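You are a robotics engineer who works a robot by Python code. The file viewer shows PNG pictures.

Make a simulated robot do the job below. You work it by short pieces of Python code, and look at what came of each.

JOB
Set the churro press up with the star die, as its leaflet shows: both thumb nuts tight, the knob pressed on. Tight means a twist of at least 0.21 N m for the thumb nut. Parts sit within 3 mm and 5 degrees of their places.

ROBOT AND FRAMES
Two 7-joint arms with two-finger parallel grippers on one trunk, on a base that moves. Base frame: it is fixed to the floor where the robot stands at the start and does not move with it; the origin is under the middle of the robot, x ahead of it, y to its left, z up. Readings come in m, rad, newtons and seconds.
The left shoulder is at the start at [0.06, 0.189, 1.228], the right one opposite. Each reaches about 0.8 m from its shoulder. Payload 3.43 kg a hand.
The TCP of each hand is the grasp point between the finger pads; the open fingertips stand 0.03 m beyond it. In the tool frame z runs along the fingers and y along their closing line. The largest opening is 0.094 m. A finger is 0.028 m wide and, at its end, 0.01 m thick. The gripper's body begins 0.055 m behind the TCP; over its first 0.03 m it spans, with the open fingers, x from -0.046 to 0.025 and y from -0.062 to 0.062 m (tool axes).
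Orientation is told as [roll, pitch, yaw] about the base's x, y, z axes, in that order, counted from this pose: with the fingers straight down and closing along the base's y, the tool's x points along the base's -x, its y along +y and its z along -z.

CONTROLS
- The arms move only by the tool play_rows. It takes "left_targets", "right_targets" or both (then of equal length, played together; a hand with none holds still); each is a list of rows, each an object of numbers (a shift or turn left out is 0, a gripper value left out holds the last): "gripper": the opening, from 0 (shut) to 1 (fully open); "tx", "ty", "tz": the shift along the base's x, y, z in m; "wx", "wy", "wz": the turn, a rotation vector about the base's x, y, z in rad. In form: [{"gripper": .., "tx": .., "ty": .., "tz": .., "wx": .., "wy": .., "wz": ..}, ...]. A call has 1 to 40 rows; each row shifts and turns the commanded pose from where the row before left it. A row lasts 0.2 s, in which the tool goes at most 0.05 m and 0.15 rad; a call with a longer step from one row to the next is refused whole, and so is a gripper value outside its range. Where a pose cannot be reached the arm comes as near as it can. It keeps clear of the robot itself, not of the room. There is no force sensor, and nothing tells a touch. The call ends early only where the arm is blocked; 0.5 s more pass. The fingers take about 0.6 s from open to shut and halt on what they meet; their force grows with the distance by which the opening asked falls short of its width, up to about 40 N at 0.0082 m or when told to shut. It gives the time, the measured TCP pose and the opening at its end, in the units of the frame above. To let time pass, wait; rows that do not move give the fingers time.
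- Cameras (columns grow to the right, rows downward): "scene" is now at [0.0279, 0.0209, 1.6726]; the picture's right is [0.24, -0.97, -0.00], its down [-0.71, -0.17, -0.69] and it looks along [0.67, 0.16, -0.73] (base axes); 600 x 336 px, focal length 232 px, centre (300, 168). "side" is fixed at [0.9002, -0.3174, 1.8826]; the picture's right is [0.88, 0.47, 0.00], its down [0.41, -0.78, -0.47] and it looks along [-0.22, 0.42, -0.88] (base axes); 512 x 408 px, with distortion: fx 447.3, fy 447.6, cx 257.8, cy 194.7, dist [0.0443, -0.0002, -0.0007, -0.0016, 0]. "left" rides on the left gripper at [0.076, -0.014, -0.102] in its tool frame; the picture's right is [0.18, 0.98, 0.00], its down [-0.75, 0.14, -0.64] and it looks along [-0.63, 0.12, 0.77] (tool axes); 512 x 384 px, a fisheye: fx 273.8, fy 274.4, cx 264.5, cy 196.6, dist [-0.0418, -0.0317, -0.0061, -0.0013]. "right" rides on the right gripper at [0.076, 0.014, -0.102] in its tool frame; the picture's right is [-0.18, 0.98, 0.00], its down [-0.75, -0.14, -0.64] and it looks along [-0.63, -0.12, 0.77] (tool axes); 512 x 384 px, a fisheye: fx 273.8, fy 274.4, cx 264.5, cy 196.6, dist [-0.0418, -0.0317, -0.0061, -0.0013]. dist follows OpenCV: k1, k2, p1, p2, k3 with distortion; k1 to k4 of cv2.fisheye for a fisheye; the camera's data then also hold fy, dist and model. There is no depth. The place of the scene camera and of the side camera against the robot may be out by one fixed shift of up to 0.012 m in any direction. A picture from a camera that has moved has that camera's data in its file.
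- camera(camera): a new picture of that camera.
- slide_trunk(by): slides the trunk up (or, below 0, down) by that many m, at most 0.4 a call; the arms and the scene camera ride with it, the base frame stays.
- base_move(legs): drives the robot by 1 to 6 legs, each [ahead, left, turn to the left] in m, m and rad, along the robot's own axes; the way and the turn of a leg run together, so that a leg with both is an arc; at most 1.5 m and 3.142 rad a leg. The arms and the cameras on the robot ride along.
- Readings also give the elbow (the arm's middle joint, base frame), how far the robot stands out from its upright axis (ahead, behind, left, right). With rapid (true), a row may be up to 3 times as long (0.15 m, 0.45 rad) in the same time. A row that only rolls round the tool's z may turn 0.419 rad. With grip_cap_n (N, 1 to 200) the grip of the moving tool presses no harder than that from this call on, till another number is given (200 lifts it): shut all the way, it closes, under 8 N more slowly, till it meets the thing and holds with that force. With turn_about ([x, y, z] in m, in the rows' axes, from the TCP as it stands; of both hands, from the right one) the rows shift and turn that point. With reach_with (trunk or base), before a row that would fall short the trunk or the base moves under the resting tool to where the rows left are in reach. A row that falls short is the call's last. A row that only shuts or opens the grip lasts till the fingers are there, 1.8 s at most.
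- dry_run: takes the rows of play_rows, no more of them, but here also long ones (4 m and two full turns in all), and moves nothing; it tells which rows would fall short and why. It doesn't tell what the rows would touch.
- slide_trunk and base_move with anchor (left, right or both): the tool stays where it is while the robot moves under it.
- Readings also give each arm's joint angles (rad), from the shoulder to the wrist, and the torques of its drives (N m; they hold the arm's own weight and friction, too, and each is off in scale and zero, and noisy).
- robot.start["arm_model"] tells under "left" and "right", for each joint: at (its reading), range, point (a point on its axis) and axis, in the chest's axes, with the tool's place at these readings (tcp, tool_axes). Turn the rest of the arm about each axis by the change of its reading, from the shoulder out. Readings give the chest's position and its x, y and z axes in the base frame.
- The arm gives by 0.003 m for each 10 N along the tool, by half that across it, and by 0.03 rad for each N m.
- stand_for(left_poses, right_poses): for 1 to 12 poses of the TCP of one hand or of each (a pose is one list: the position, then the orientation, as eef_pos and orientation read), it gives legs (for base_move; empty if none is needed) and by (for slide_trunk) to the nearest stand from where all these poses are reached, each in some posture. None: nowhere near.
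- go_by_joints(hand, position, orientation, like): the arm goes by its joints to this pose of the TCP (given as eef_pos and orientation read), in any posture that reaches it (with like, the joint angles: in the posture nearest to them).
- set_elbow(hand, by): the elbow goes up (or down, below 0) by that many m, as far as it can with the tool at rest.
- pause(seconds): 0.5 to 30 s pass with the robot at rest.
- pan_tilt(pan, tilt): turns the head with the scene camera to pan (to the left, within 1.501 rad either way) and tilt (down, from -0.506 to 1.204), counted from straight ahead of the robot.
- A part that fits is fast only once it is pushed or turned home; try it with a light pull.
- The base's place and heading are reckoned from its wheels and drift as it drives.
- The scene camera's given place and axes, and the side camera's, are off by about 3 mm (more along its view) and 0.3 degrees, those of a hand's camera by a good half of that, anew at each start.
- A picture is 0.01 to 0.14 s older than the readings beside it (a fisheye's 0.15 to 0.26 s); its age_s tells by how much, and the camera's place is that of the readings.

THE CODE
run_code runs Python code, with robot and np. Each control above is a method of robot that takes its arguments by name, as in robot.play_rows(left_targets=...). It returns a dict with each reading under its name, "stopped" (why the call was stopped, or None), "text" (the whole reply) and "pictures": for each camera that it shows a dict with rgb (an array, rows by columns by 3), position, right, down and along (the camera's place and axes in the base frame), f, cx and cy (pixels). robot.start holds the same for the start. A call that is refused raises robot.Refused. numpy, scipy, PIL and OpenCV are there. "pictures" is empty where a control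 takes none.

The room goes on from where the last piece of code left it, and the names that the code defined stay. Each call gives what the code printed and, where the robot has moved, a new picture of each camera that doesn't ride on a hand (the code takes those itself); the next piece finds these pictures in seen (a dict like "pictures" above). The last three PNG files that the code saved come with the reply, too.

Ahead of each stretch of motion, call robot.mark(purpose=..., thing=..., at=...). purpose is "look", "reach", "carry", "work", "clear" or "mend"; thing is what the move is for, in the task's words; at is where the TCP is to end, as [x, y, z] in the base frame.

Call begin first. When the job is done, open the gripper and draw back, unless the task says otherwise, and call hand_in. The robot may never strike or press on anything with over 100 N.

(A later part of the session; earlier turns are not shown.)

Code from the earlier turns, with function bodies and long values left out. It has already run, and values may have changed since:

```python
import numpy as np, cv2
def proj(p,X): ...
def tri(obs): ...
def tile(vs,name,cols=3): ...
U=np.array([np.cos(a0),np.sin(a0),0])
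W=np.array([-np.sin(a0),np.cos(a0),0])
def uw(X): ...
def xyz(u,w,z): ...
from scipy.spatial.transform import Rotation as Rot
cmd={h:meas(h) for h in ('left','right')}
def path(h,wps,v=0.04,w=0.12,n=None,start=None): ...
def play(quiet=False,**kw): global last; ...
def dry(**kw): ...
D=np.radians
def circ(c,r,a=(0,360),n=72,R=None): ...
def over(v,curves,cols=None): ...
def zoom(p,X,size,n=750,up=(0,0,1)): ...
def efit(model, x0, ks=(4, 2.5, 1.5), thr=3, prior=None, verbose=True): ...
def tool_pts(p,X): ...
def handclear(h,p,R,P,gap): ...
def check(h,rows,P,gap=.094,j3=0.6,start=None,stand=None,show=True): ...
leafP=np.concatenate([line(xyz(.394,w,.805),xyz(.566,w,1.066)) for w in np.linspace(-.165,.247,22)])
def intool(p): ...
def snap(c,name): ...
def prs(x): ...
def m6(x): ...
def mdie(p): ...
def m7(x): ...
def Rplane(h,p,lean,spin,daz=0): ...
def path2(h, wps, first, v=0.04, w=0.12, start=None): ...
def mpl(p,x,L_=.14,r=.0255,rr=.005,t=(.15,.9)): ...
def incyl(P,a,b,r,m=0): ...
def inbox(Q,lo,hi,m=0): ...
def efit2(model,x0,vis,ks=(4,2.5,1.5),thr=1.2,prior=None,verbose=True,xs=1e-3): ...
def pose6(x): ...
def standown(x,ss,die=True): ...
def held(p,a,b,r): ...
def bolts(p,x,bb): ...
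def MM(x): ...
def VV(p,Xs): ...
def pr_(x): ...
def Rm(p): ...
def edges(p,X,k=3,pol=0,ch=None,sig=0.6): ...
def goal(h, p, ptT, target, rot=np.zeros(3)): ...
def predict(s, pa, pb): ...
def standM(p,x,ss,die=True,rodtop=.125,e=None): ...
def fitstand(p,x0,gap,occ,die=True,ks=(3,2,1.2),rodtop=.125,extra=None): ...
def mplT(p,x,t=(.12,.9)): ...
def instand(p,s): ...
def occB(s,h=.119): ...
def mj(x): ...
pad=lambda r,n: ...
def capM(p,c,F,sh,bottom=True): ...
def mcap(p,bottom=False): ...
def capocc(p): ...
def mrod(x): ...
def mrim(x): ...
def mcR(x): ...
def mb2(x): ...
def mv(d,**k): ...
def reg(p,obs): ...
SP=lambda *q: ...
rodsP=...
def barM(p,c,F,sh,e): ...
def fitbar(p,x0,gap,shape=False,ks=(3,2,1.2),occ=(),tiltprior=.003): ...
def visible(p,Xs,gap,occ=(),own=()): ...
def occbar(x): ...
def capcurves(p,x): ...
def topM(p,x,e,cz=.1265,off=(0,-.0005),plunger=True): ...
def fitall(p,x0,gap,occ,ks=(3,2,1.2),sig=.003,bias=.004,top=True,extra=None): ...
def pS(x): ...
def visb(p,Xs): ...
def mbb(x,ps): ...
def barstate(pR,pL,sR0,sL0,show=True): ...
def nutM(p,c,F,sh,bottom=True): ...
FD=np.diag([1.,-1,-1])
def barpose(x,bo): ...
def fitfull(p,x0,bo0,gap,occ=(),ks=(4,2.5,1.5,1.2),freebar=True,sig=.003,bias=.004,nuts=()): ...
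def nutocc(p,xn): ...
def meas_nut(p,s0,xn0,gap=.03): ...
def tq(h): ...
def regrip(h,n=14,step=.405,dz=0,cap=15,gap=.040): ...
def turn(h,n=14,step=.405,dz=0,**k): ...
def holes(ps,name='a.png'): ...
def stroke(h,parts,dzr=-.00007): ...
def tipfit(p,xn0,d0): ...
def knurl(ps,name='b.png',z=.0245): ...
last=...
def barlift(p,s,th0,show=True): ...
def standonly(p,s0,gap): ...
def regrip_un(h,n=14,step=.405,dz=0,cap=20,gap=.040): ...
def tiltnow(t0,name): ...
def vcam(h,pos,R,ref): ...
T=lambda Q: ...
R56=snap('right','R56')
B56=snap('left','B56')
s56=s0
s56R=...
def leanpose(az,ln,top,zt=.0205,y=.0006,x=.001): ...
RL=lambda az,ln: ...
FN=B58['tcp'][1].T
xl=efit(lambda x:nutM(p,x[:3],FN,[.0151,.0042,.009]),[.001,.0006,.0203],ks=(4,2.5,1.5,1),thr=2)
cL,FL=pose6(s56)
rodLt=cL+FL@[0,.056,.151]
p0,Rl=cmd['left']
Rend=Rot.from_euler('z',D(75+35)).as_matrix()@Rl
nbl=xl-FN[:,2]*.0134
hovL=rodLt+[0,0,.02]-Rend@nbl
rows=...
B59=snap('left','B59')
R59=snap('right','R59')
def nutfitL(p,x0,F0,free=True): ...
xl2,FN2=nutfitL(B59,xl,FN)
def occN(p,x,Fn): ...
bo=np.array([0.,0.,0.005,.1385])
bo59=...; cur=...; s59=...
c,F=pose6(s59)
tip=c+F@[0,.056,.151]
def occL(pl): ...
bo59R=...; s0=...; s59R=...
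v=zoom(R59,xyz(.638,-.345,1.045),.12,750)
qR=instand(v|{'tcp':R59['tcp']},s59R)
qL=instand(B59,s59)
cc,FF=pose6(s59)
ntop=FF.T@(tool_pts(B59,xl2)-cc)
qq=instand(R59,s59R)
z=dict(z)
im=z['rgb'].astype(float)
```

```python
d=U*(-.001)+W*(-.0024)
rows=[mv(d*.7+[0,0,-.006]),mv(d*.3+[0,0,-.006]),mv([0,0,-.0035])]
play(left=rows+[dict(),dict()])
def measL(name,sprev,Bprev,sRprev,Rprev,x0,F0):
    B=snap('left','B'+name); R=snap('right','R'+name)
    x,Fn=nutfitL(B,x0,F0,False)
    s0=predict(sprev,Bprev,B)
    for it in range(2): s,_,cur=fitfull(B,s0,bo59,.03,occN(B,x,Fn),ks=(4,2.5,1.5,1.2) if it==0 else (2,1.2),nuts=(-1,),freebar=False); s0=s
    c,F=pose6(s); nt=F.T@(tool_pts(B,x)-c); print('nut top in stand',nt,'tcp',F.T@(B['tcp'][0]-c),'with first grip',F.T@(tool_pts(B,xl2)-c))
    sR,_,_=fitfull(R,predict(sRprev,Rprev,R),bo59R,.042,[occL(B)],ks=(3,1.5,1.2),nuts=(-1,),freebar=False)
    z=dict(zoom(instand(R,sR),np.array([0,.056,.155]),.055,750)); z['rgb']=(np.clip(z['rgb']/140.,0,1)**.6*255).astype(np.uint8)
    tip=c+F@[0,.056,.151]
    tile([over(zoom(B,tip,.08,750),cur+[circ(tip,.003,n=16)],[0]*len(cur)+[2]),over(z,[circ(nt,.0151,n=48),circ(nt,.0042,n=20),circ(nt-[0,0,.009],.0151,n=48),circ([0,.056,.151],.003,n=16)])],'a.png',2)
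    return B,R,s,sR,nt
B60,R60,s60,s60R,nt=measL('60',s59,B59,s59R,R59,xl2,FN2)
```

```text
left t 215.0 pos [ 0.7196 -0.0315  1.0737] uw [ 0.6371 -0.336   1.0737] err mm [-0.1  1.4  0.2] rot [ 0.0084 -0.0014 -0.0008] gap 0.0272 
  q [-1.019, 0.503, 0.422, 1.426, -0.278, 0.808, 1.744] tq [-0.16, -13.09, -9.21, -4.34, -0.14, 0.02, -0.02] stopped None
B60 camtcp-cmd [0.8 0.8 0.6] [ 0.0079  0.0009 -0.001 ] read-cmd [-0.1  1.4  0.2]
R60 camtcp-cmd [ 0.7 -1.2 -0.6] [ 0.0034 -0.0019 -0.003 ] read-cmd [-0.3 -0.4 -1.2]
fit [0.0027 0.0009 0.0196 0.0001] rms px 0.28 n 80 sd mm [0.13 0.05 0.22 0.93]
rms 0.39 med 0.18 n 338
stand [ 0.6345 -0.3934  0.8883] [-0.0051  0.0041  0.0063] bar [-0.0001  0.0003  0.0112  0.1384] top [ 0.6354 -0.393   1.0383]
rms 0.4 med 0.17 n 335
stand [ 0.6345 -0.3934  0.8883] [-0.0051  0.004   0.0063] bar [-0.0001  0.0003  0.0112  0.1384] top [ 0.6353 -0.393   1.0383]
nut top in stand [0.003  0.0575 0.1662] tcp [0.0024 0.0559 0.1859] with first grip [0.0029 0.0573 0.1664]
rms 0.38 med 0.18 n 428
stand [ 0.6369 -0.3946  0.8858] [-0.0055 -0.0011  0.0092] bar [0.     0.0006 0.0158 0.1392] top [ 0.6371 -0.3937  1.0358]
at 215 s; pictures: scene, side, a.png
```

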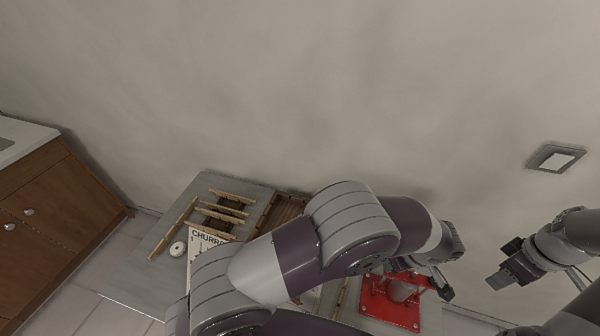

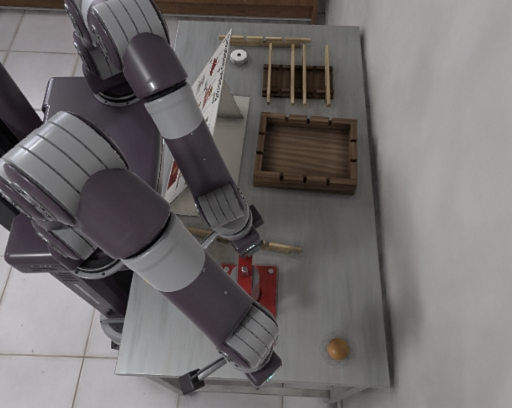

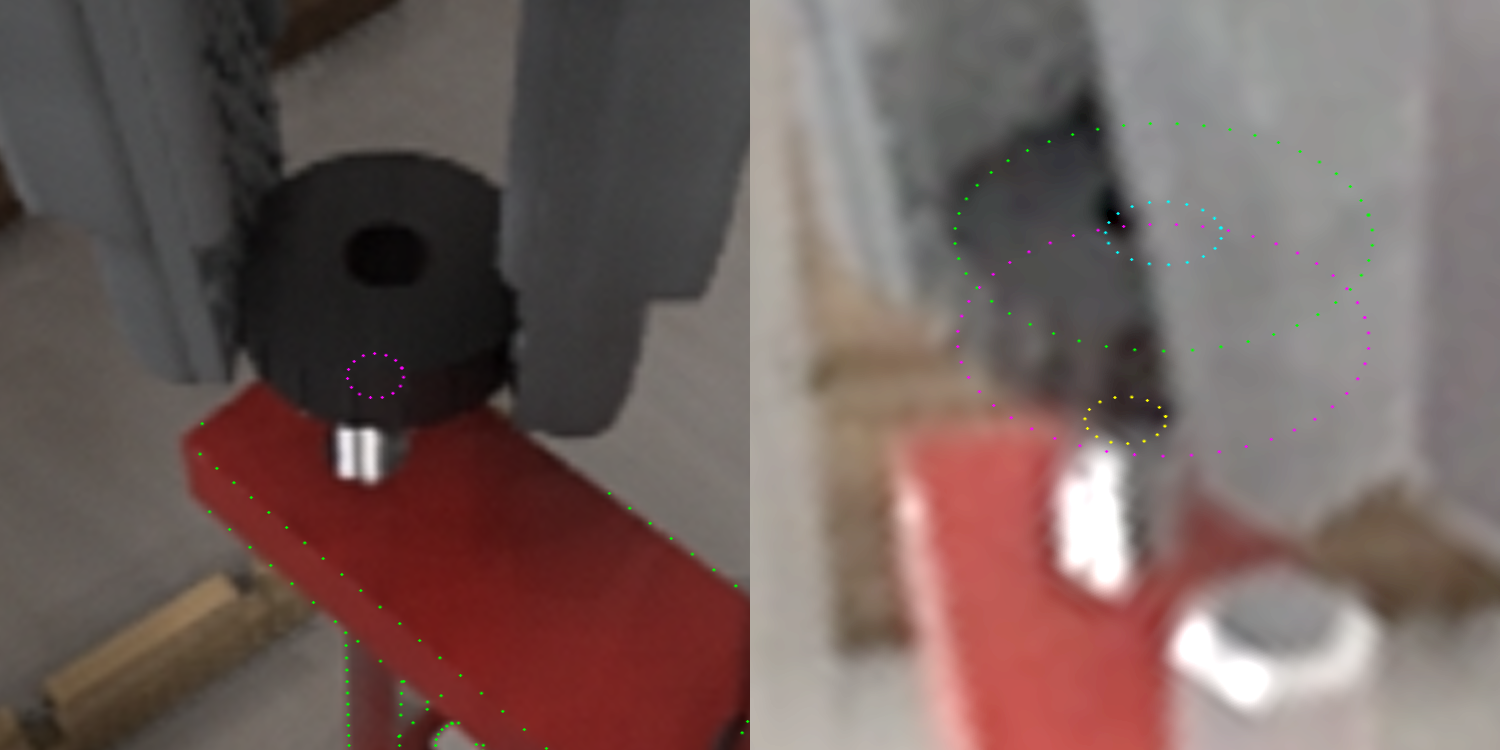

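```python
d=U*(-.0022)+W*(-.0009)
play(left=[mv(d),dict(),mv([0,0,-.002]),mv([0,0,-.002]),mv([0,0,-.0015]),dict(),dict()])
B61,R61,s61,s61R,nt=measL('61',s60,B60,s60R,R60,xl2,FN2)
```

```text
left t 216.8 pos [ 0.7182 -0.0322  1.0686] uw [ 0.6356 -0.336   1.0686] err mm [0.1 2.4 0.6] rot [ 0.0039 -0.0033  0.0014] gap 0.0272 
  q [-1.028, 0.506, 0.429, 1.428, -0.279, 0.794, 1.758] tq [-1.51, -10.94, -7.27, -3.24, 0.69, -0.38, -0.04] stopped None
B61 camtcp-cmd [0.  0.5 0.9] [ 0.0052 -0.0044  0.0003] read-cmd [0.1 2.4 0.6]
R61 camtcp-cmd [ 0.8 -0.7 -0.6] [ 0.0031 -0.0018 -0.003 ] read-cmd [-0.2  0.  -1.2]
fit [0.0027 0.0008 0.0196 0.0001] rms px 0.32 n 79 sd mm [0.16 0.06 0.27 1.05]
rms 0.42 med 0.19 n 348
stand [ 0.6342 -0.394   0.8874] [-0.0117  0.0025  0.0058] bar [-0.0001  0.0003  0.0112  0.1384] top [ 0.6353 -0.3926  1.0374]
rms 0.43 med 0.18 n 365
stand [ 0.6343 -0.394   0.8874] [-0.0117  0.0024  0.0056] bar [-0.0001  0.0003  0.0112  0.1384] top [ 0.6353 -0.3926  1.0374]
nut top in stand [0.0001 0.0562 0.1623] tcp [-0.0006  0.0546  0.182 ] with first grip [-0.      0.056   0.1625]
rms 0.37 med 0.19 n 426
stand [ 0.637  -0.3946  0.886 ] [-0.005  -0.0008  0.0095] bar [0.     0.0006 0.0158 0.1392] top [ 0.6372 -0.3938  1.036 ]
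at 217 s; pictures: scene, side, a.png
```

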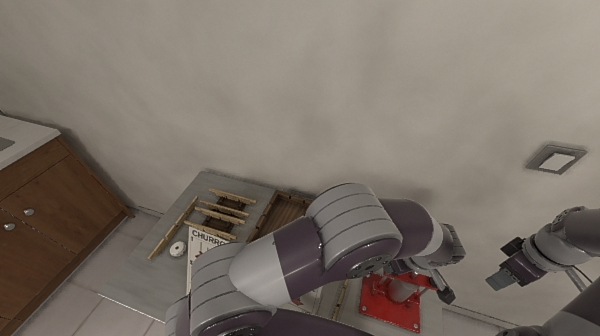

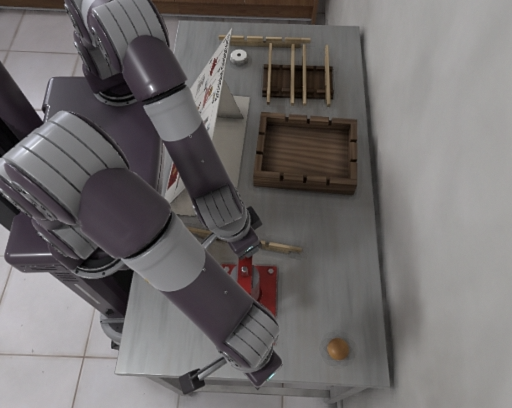

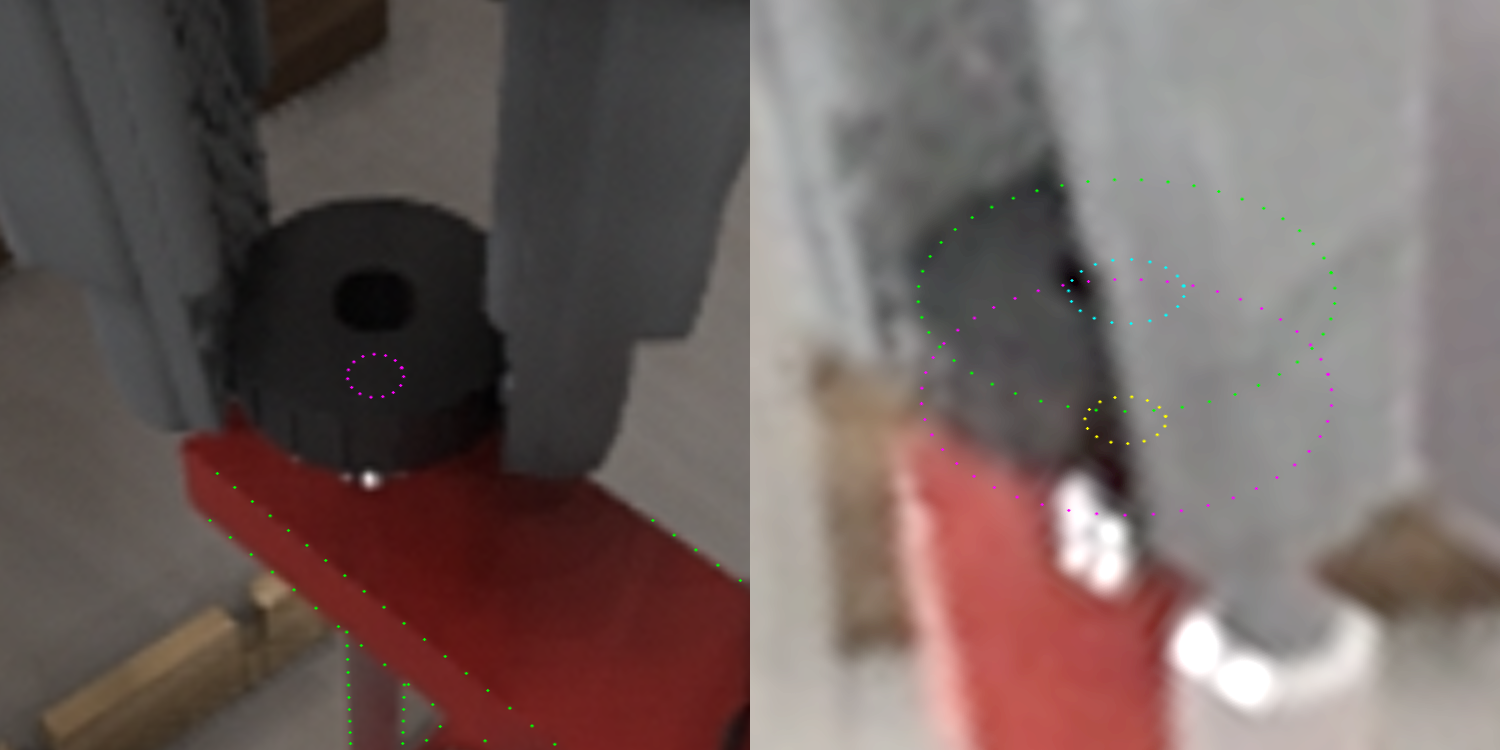

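```python
d=(U*np.cos(D(65))+W*np.sin(D(65)))*.0011
play(left=[mv(d),mv([0,0,-.0015]),mv([0,0,-.0015]),dict(),dict()])
B62,R62,s62,s62R,nt=measL('62',s61,B61,s61R,R61,xl2,FN2)
```

```text
left t 217.8 pos [ 0.7183 -0.0319  1.0682] uw [ 0.6358 -0.3358  1.0682] err mm [0.2 1.6 3.2] rot [ 0.0057 -0.0021  0.0018] gap 0.0272 
  q [-1.026, 0.51, 0.429, 1.424, -0.281, 0.794, 1.756] tq [-1.48, -8.22, -5.79, -2.83, 0.63, -0.86, 0.0] stopped None
B62 camtcp-cmd [ 0.2 -0.3  3.5] [ 0.0065 -0.0044  0.0006] read-cmd [0.2 1.6 3.2]
R62 camtcp-cmd [ 0.4 -1.7 -0.9] [ 0.0036 -0.0038 -0.0028] read-cmd [-0.9 -0.8 -0.8]
fit [ 0.0025  0.0009  0.0198 -0.    ] rms px 0.28 n 76 sd mm [0.15 0.06 0.25 0.92]
rms 0.37 med 0.18 n 344
stand [ 0.6349 -0.3927  0.8866] [-0.0034  0.0038  0.0071] bar [-0.0001  0.0003  0.0112  0.1384] top [ 0.6356 -0.3925  1.0366]
rms 0.38 med 0.18 n 363
stand [ 0.6349 -0.3927  0.8866] [-0.0034  0.0038  0.0071] bar [-0.0001  0.0003  0.0112  0.1384] top [ 0.6356 -0.3925  1.0366]
nut top in stand [0.0004 0.0565 0.162 ] tcp [-0.0004  0.0549  0.1819] with first grip [0.0001 0.0562 0.1624]
rms 0.34 med 0.18 n 369
stand [ 0.6374 -0.3952  0.885 ] [-0.0053 -0.0018  0.0093] bar [0.     0.0006 0.0158 0.1392] top [ 0.6375 -0.3944  1.035 ]
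at 218 s; pictures: scene, side, a.png
```

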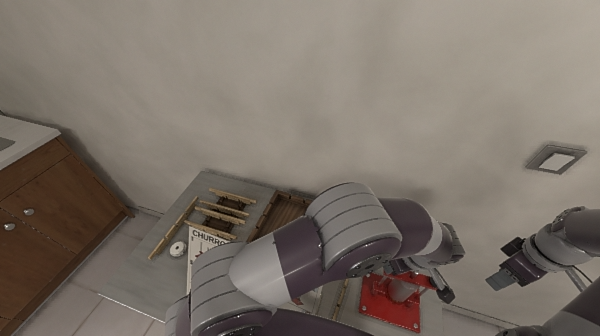

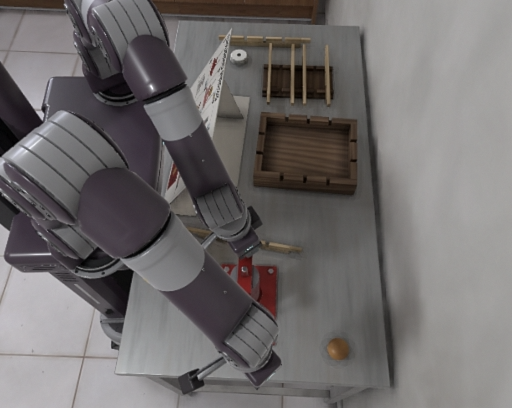

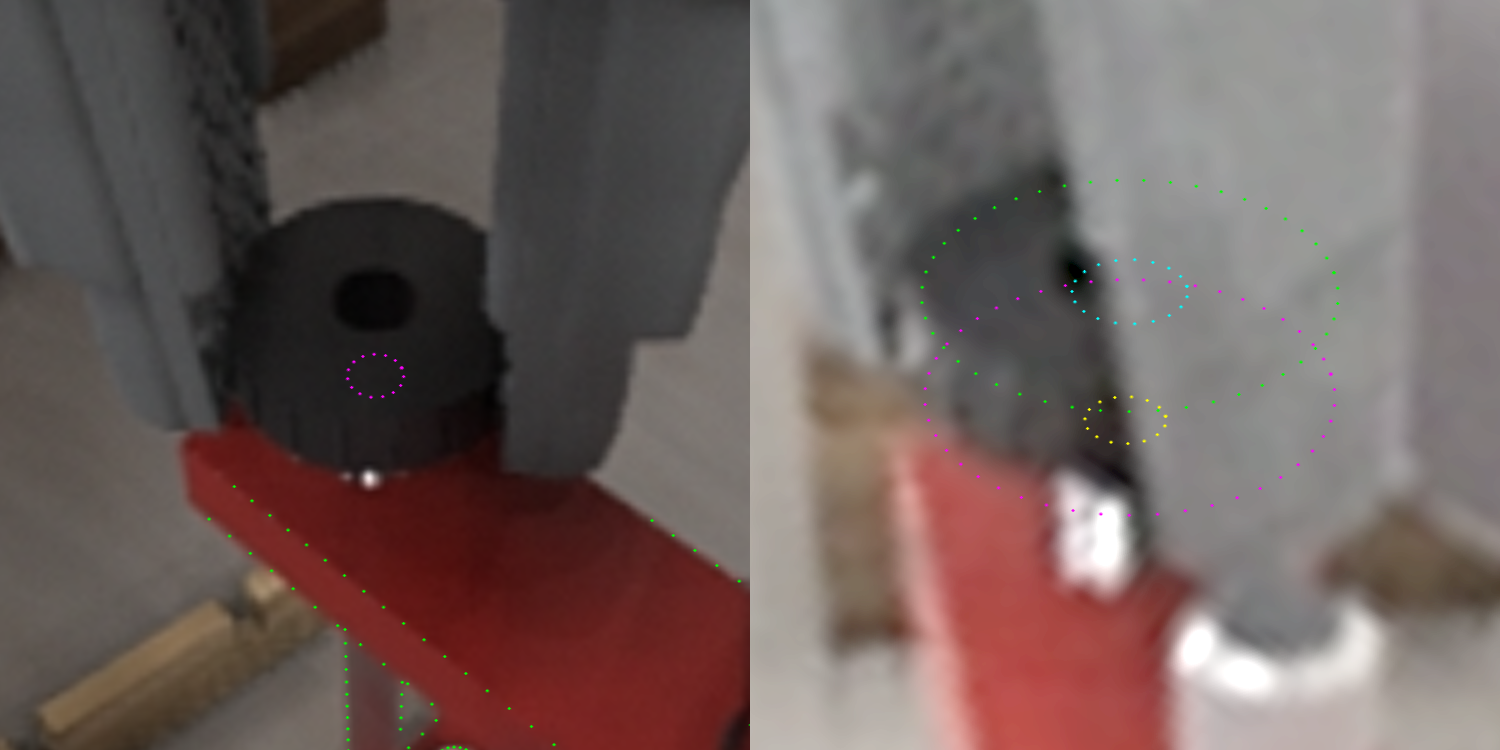

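```python
d=(U*np.cos(D(50))+W*np.sin(D(50)))*.001
play(left=[mv([0,0,.0015]),mv(d),dict(),dict()])
B63,R63,s63,s63R,nt=measL('63',s62,B62,s62R,R62,xl2,FN2)
```

```text
left t 218.9 pos [ 0.7182 -0.0329  1.0656] uw [ 0.6353 -0.3367  1.0656] err mm [-0.2 -0.3 -0.9] rot [ 0.0022 -0.0001 -0.0002] gap 0.0272 
  q [-1.023, 0.51, 0.433, 1.428, -0.278, 0.785, 1.752] tq [-0.35, -13.42, -9.11, -4.34, 0.14, -0.31, -0.05] stopped None
B63 camtcp-cmd [-0.9 -0.5 -0.7] [ 0.0045 -0.001   0.0012] read-cmd [-0.2 -0.3 -0.9]
R63 camtcp-cmd [ 0.1 -1.  -0.8] [ 0.0041 -0.0008 -0.0032] read-cmd [-0.6 -0.6 -1.7]
fit [0.0026 0.0008 0.0196 0.0001] rms px 0.3 n 76 sd mm [0.15 0.06 0.25 0.99]
rms 0.4 med 0.17 n 359
stand [ 0.6342 -0.3919  0.887 ] [-0.0031  0.0035  0.0087] bar [-0.0001  0.0003  0.0112  0.1384] top [ 0.6348 -0.3917  1.037 ]
rms 0.4 med 0.17 n 362
stand [ 0.6342 -0.3919  0.887 ] [-0.0031  0.0035  0.0088] bar [-0.0001  0.0003  0.0112  0.1384] top [ 0.6348 -0.3917  1.037 ]
nut top in stand [0.0007 0.0567 0.1591] tcp [0.     0.0552 0.1789] with first grip [0.0005 0.0565 0.1593]
rms 0.35 med 0.18 n 382
stand [ 0.6361 -0.3936  0.8856] [-0.005  -0.0005  0.0084] bar [0.     0.0006 0.0158 0.1392] top [ 0.6363 -0.3929  1.0356]
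at 219 s; pictures: scene, side, a.png
```

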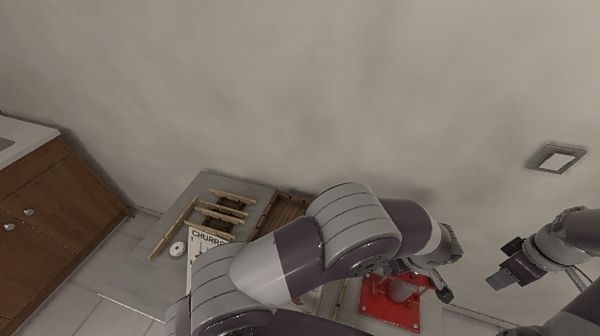

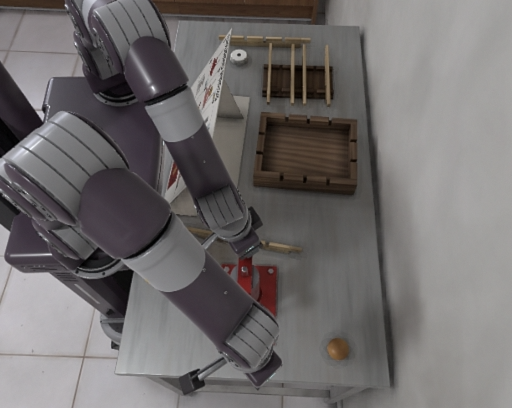

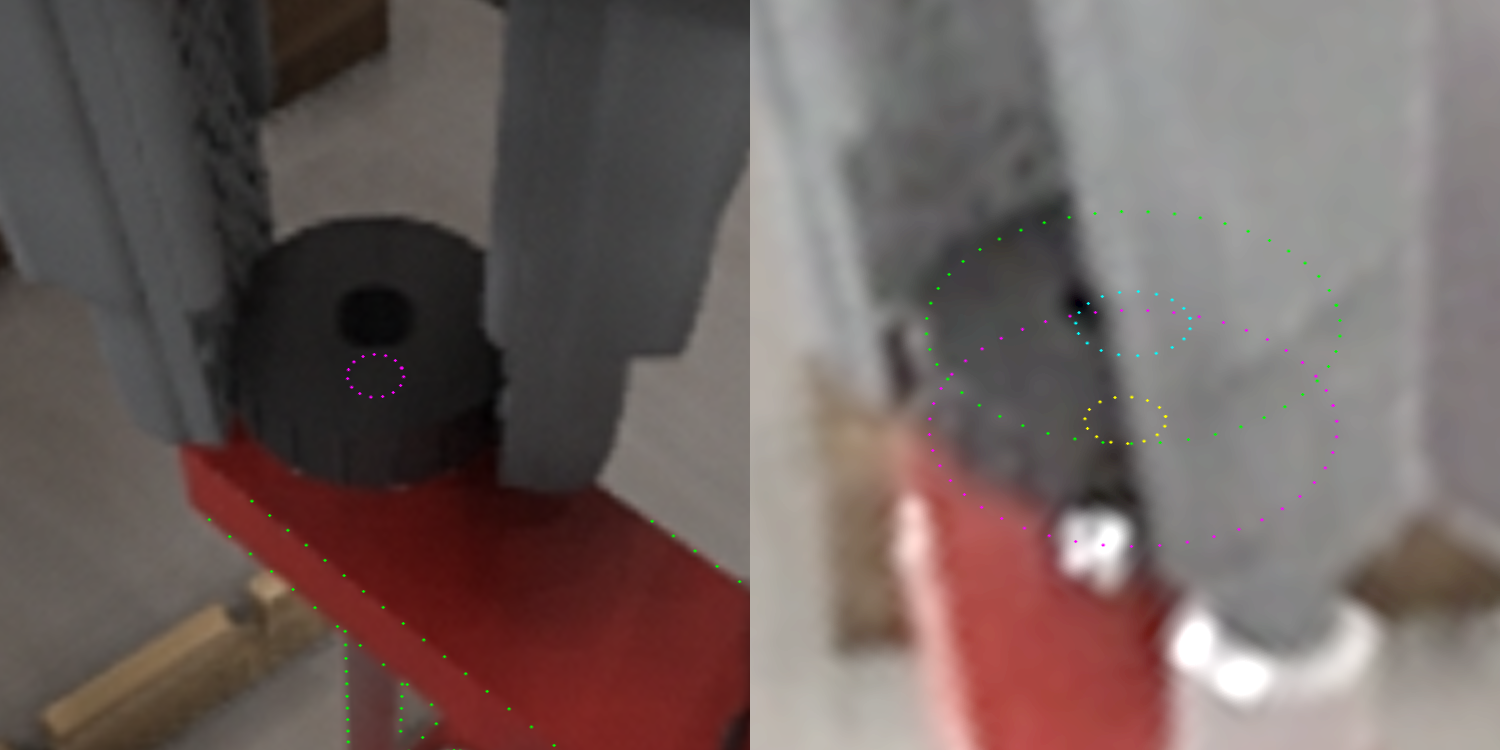

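```python
play(left=[mv([0,0,-.002]),mv([0,0,-.002]),mv([0,0,-.0012]),dict(),dict()])
B64,R64,s64,s64R,nt=measL('64',s63,B63,s63R,R63,xl2,FN2)
```

```text
left t 220.0 pos [ 0.7185 -0.0324  1.062 ] uw [ 0.6357 -0.3363  1.062 ] err mm [0.1 0.2 0.7] rot [0.0049 0.0006 0.0001] gap 0.0272 
  q [-1.023, 0.52, 0.435, 1.422, -0.279, 0.784, 1.754] tq [-1.55, -11.6, -8.59, -4.75, 0.32, -1.0, 0.0] stopped None
B64 camtcp-cmd [-1.4  0.4  1. ] [ 0.0059 -0.0001  0.0014] read-cmd [0.1 0.2 0.7]
R64 camtcp-cmd [-0.3 -0.9 -0.8] [ 0.0043 -0.0011 -0.0032] read-cmd [-1.1 -0.5 -1.6]
fit [0.0029 0.0008 0.0192 0.0001] rms px 0.33 n 77 sd mm [0.18 0.07 0.29 1.11]
rms 0.4 med 0.19 n 370
stand [ 0.6336 -0.3915  0.8868] [-0.0032  0.0047  0.0079] bar [-0.0001  0.0003  0.0112  0.1384] top [ 0.6345 -0.3913  1.0368]
rms 0.4 med 0.19 n 369
stand [ 0.6336 -0.3915  0.8868] [-0.0031  0.0046  0.0078] bar [-0.0001  0.0003  0.0112  0.1384] top [ 0.6345 -0.3913  1.0368]
nut top in stand [0.0006 0.0571 0.1562] tcp [0.0002 0.0558 0.1756] with first grip [0.0007 0.0571 0.156 ]
rms 0.34 med 0.19 n 405
stand [ 0.6366 -0.394   0.8852] [-0.0043  0.0001  0.0079] bar [0.     0.0006 0.0158 0.1392] top [ 0.6369 -0.3935  1.0352]
at 220 s; pictures: scene, side, a.png
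```

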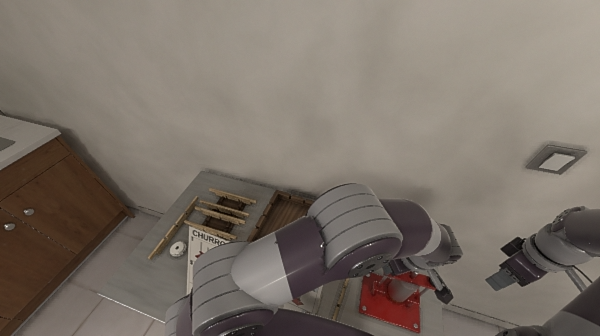

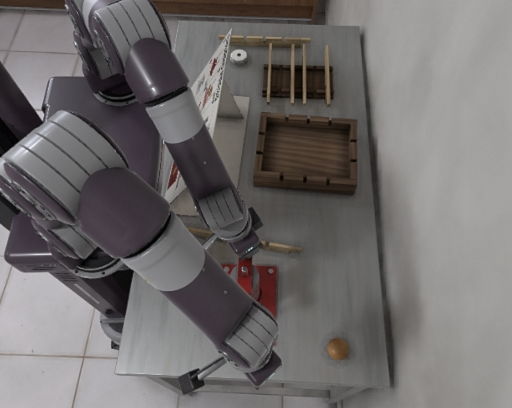

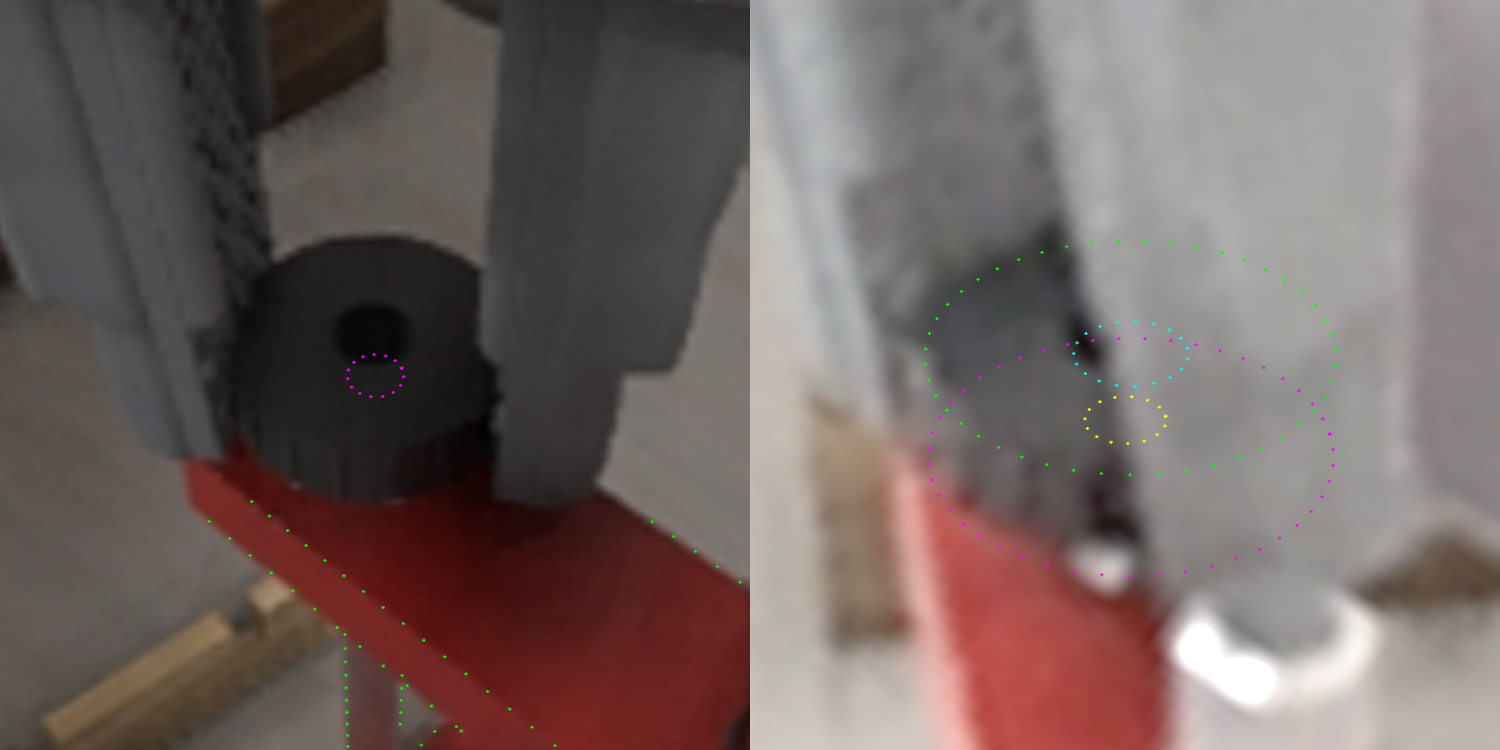

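```python
p0,Rl=cmd['left']
ntopL=np.array(last['left_eef_pos'])+Rl@np.array([.0016,.0002,.0203]); print(ntopL,uw(ntopL))
ctr=np.r_[ntopL[:2],1.0595]
R1_=RL(35+12,0)
rows=[dict(gripper=.042/.094)]
Rm_=Rot.from_rotvec(Rot.from_matrix(R1_@Rl.T).as_rotvec()/2)
for k in range(2):
    w_=Rm_.as_rotvec(); rows.append(mv((ctr-p0)/2,wx=float(w_[0]),wy=float(w_[1]),wz=float(w_[2])))
print(np.linalg.norm(w_))
rows+=[dict(wz=D(114-47)/3)]*3
check('left',rows,rodsP,gap=.042,j3=.43,show=True)
robot.mark(purpose='work',thing='thumb nut',at=list(ctr-[0,0,.002]))
play(left=rows+[dict(),dict()])
B65=snap('left','B65')
xl3,_=nutfitL(B65,np.array([.002,.0006,.0165]),FD,False)
tile([over(zoom(intool(B65),xl3,.07,700,up=(0,0,-1)),[m[1] for m in nutM(intool(B65),xl3,FD,[.0151,.0042,.009])])],'a.png',1)
```

```text
[ 0.7195 -0.0303  1.0418] [ 0.6375 -0.3349  1.0418]
0.14194074583979663
[ 0.636 -0.336  1.061] [-1.02  0.53  0.43  1.42 -0.27  0.77  1.75] 0.0 {'finger': 16, 'body': 52, 'cam': 96, 'wrist': 90, 'fore': 164}
[ 0.637 -0.336  1.06 ] [-0.97  0.53  0.43  1.41 -0.14  0.77  1.7 ] 0.0 {'finger': 16, 'body': 55, 'cam': 94, 'wrist': 92, 'fore': 166}
[ 0.638 -0.335  1.06 ] [-0.92  0.53  0.43  1.41  0.    0.77  1.66] 0.0 {'finger': 16, 'body': 59, 'cam': 93, 'wrist': 94, 'fore': 169}
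[ 0.638 -0.335  1.06 ] [-0.92  0.53  0.43  1.41  0.    0.77  2.05] 0.0 {'finger': 17, 'body': 64, 'cam': 86, 'wrist': 94, 'fore': 169}
[ 0.638 -0.335  1.06 ] [-0.92  0.53  0.43  1.41  0.    0.77  2.44] 0.0 {'finger': 19, 'body': 66, 'cam': 86, 'wrist': 94, 'fore': 169}
[ 0.638 -0.335  1.06 ] [-0.92  0.53  0.43  1.41  0.    0.77  2.83] 0.0 {'finger': 20, 'body': 64, 'cam': 92, 'wrist': 94, 'fore': 169}
min mm {'finger': 16, 'body': 52, 'cam': 86, 'wrist': 90, 'fore': 164}
left t 222.0 pos [ 0.7208 -0.0321  1.0596] uw [ 0.6379 -0.3371  1.0596] err mm [ 1.3 -1.8  0.1] rot [0.0012 0.0029 0.0038] gap 0.0423 
  q [-0.929, 0.529, 0.426, 1.412, -0.002, 0.777, 2.843] tq [-0.35, -12.54, -9.38, -4.6, -0.08, -0.04, -0.05] stopped None
B65 camtcp-cmd [-0.2 -1.9 -1. ] [0.0017 0.0027 0.0039] read-cmd [ 1.3 -1.8  0.1]
fit [0.0016 0.0011 0.0144 0.0002] rms px 0.49 n 64 sd mm [0.33 0.1  0.46 1.66]
at 222 s; pictures: scene, side, a.png
```

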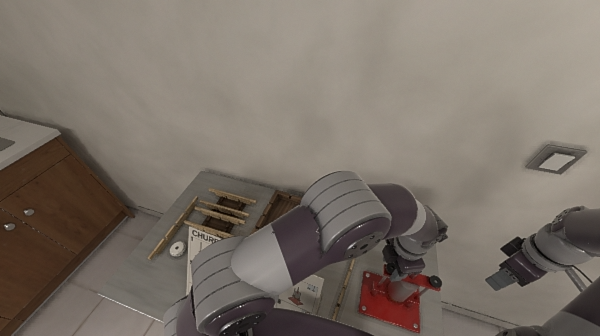

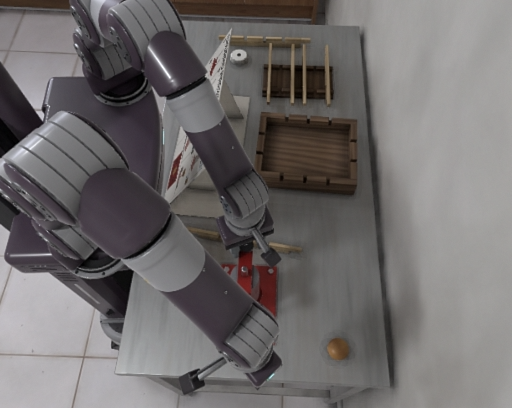

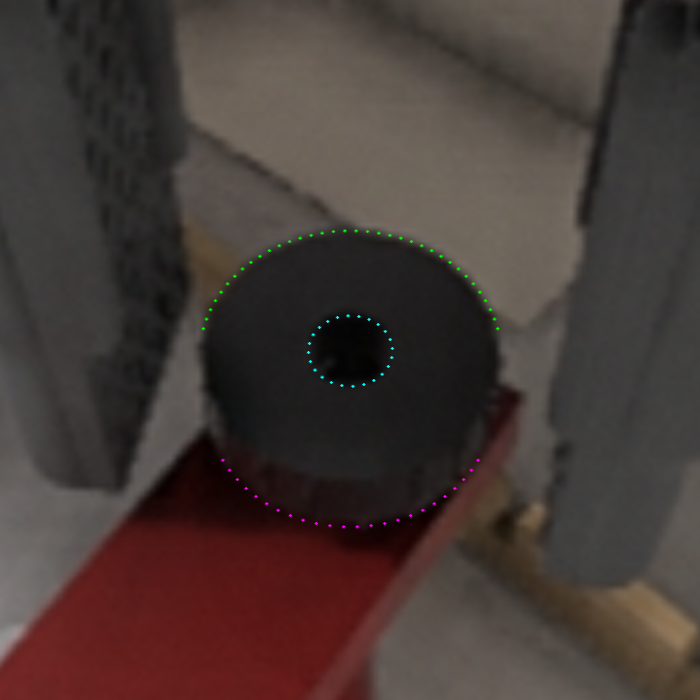

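```python
rows=[dict(gripper=0.),mv([0,0,-.0013])]+[dict(wz=-.405,tz=-.00007) for _ in range(14)]
r=dry(left=rows)
if 'every row is in reach' in r['text']:
    play(left=rows+[dict()],grip_cap_n=15)
    B66=snap('left','B66'); R66=snap('right','R66')
    def holesL(ps,name='a.png',ctr=np.array([.002,.0006,.0155])):
        vs=[]
        for p in ps:
            v=zoom(intool(p),ctr,.04,375,up=(0,0,-1)); v=dict(v); im=v['rgb'].astype(float); lo,hi=np.percentile(im,1),np.percentile(im,99.5); v['rgb']=(np.clip((im-lo)/(hi-lo),0,1)**.7*255).astype(np.uint8); vs.append(v)
        tile(vs,name,4)
    holesL([B65,B66])
    tile([zoom(R66,xyz(.638,-.39,1.035),.19,750)],'b.png',1)
```

```text
every row is in reach
left t 227.0 pos [ 0.7195 -0.0304  1.0574] uw [ 0.6375 -0.335   1.0574] err mm [ 0.  -0.1  0.2] rot [ 0.0008 -0.0021 -0.0084] gap 0.0279 
  q [-0.929, 0.524, 0.433, 1.419, -0.002, 0.763, -2.836] tq [-1.39, -12.17, -7.55, -2.77, 0.39, 0.38, -0.01] stopped None
B66 camtcp-cmd [ 0.6  0.  -0.2] [ 0.001  -0.0002 -0.0073] read-cmd [ 0.  -0.1  0.2]
R66 camtcp-cmd [ 0.5 -1.  -1. ] [ 0.0042 -0.0004 -0.0033] read-cmd [-0.3 -0.6 -1.9]
at 227 s; pictures: scene, side, a.png, b.png
```

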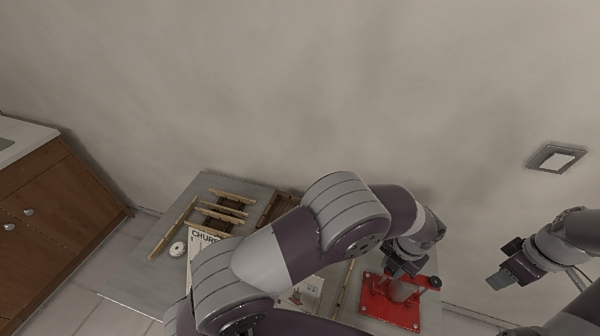

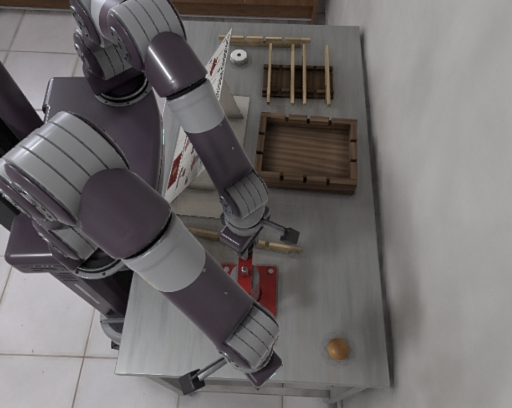

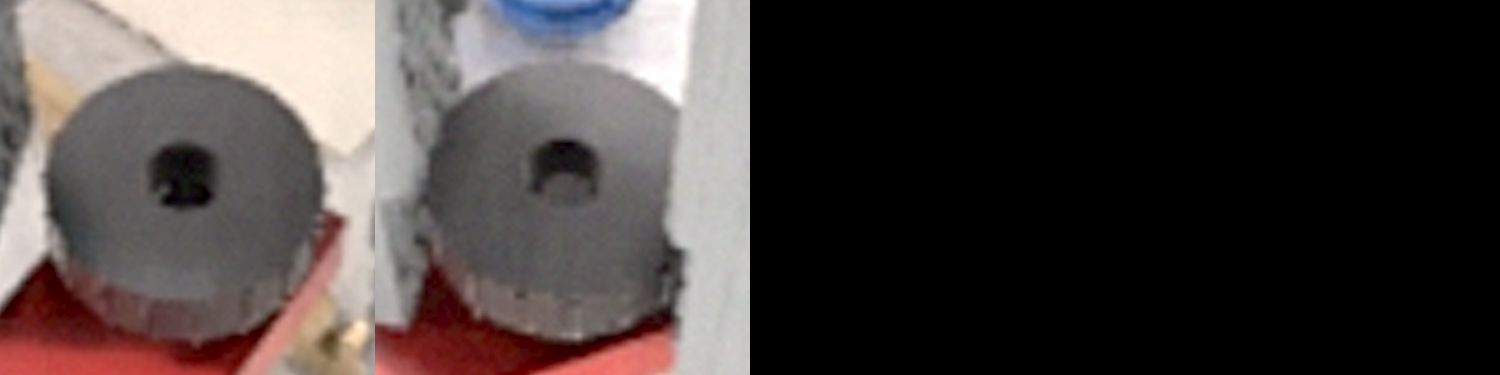

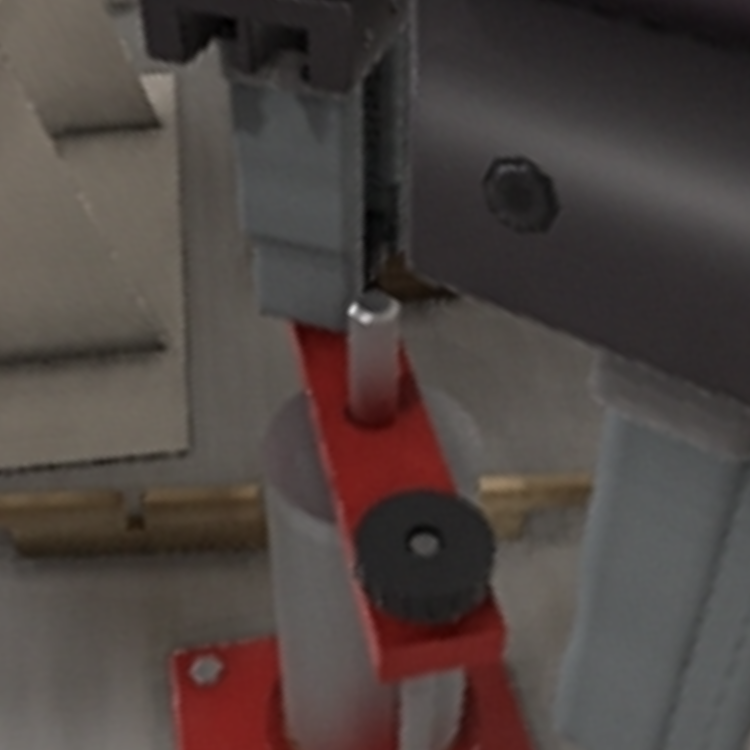

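```python
PL=[B66]
for k,dz in enumerate((.002,.0008)):
    rows=[dict(gripper=.040/.094)]+[dict(wz=.405,tz=(dz/3 if i<3 else 0)) for i in range(14)]+[dict(),dict(gripper=0.)]+[dict(wz=-.405,tz=-.00007) for _ in range(14)]+[dict()]
    play(left=rows,grip_cap_n=15)
    PL.append(snap('left','B67_%d'%k))
    if last['stopped'] or abs(tq('left'))>.2: break
holesL(PL)
```

```text
left t 235.0 pos [ 0.719  -0.0303  1.0576] uw [ 0.6371 -0.3347  1.0576] err mm [-0.5  0.  -0.6] rot [ 0.0003  0.003  -0.0014] gap 0.0272 
  q [-0.929, 0.527, 0.431, 1.417, 0.0, 0.766, -2.833] tq [-0.7, -13.58, -9.37, -4.24, 0.03, -0.26, 0.02] stopped None
B67_0 camtcp-cmd [-1.2 -1.1 -1. ] [-0.0007  0.003  -0.0006] read-cmd [-0.5  0.  -0.6]
left t 243.2 pos [ 0.7192 -0.0303  1.0566] uw [ 0.6373 -0.3347  1.0566] err mm [-0.3  0.  -1.5] rot [-0.0037  0.0034 -0.0014] gap 0.0272 
  q [-0.925, 0.529, 0.433, 1.415, 0.005, 0.766, -2.84] tq [0.44, -11.79, -8.81, -4.49, -0.31, -0.17, 0.01] stopped None
B67_1 camtcp-cmd [-1.2 -0.8  0.4] [-0.0027  0.0055 -0.0007] read-cmd [-0.3  0.  -1.5]
at 243 s; pictures: scene, side, a.png
```

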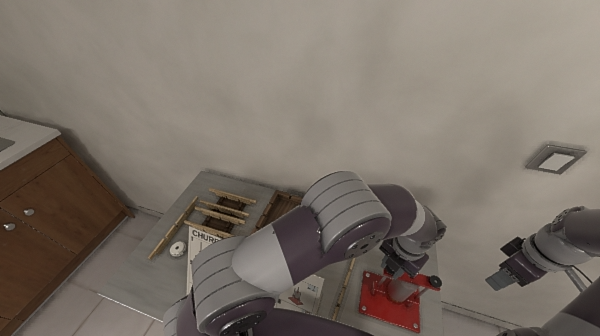

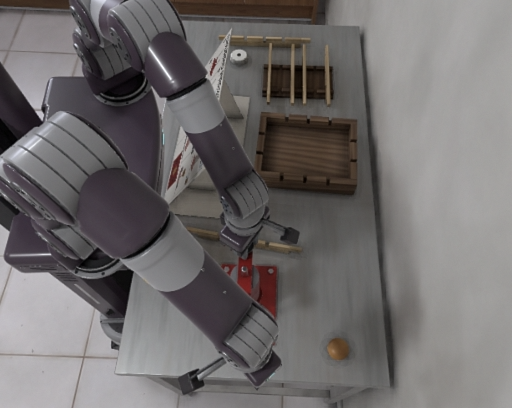

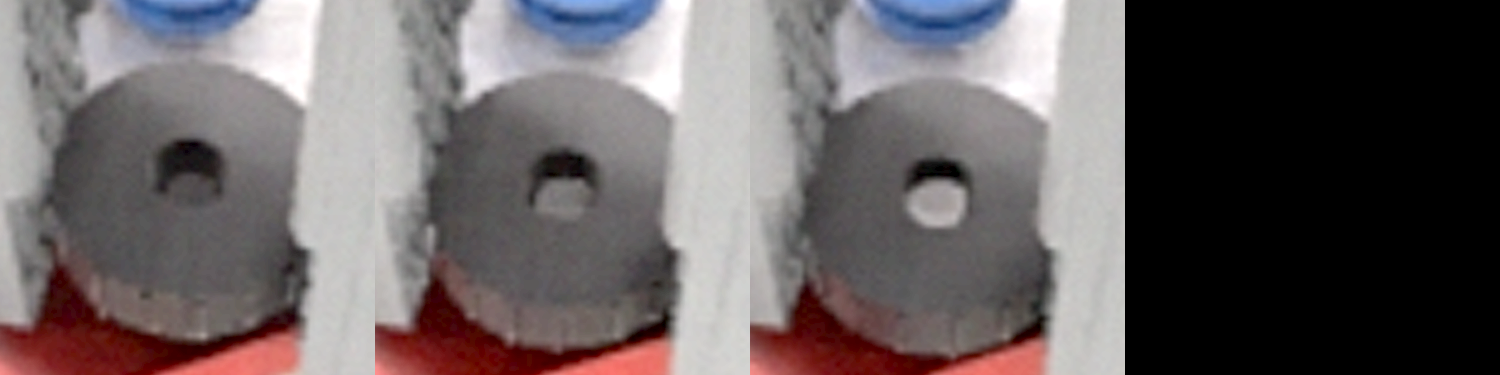

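```python
rows=[dict(gripper=.040/.094)]+[dict(wz=.405,tz=(.0006 if i<3 else 0)) for i in range(14)]+[dict(),dict(gripper=0.)]+[dict(wz=-.405,tz=-.00007) for _ in range(14)]+[dict()]
play(left=rows,grip_cap_n=15)
PL.append(snap('left','B68')); R68=snap('right','R68')
holesL(PL)
for p,d0,z in zip(PL,(.0046,.0035,.0023,.0012),(.0145,.016,.017,.0185)):
    c_,r_,d_,t_,b_,_=tipfit(p,np.array([.0016,.0008,z]),d0); print(c_,round(r_,4),'depth',round(d_*1e3,2))
tile([zoom(R,xyz(.638,-.42,1.03),.1,600) for R in (R66,R68)],'b.png',2)
```

```text
left t 251.9 pos [ 0.7204 -0.0307  1.0574] uw [ 0.6382 -0.3356  1.0574] err mm [ 0.9 -0.4 -1.5] rot [ 0.0005  0.005  -0.0024] gap 0.0272 
  q [-0.925, 0.525, 0.435, 1.412, 0.003, 0.771, -2.838] tq [-0.08, -12.59, -8.4, -3.29, -0.05, 0.52, -0.07] stopped None
B68 camtcp-cmd [-0.1 -0.1 -0.5] [ 0.0012  0.0071 -0.0033] read-cmd [ 0.9 -0.4 -1.5]
R68 camtcp-cmd [ 0.4 -1.3 -1. ] [ 0.0044 -0.0006 -0.0032] read-cmd [-0.4 -0.9 -1.9]
[0.0008 0.0005 0.0145] 0.0151 depth 4.86
[0.0012 0.0006 0.016 ] 0.0152 depth 3.43
[0.0015 0.0008 0.017 ] 0.0152 depth 2.35
[0.0011 0.0004 0.0185] 0.0152 depth 0.99
at 252 s; pictures: scene, side, a.png, b.png
```

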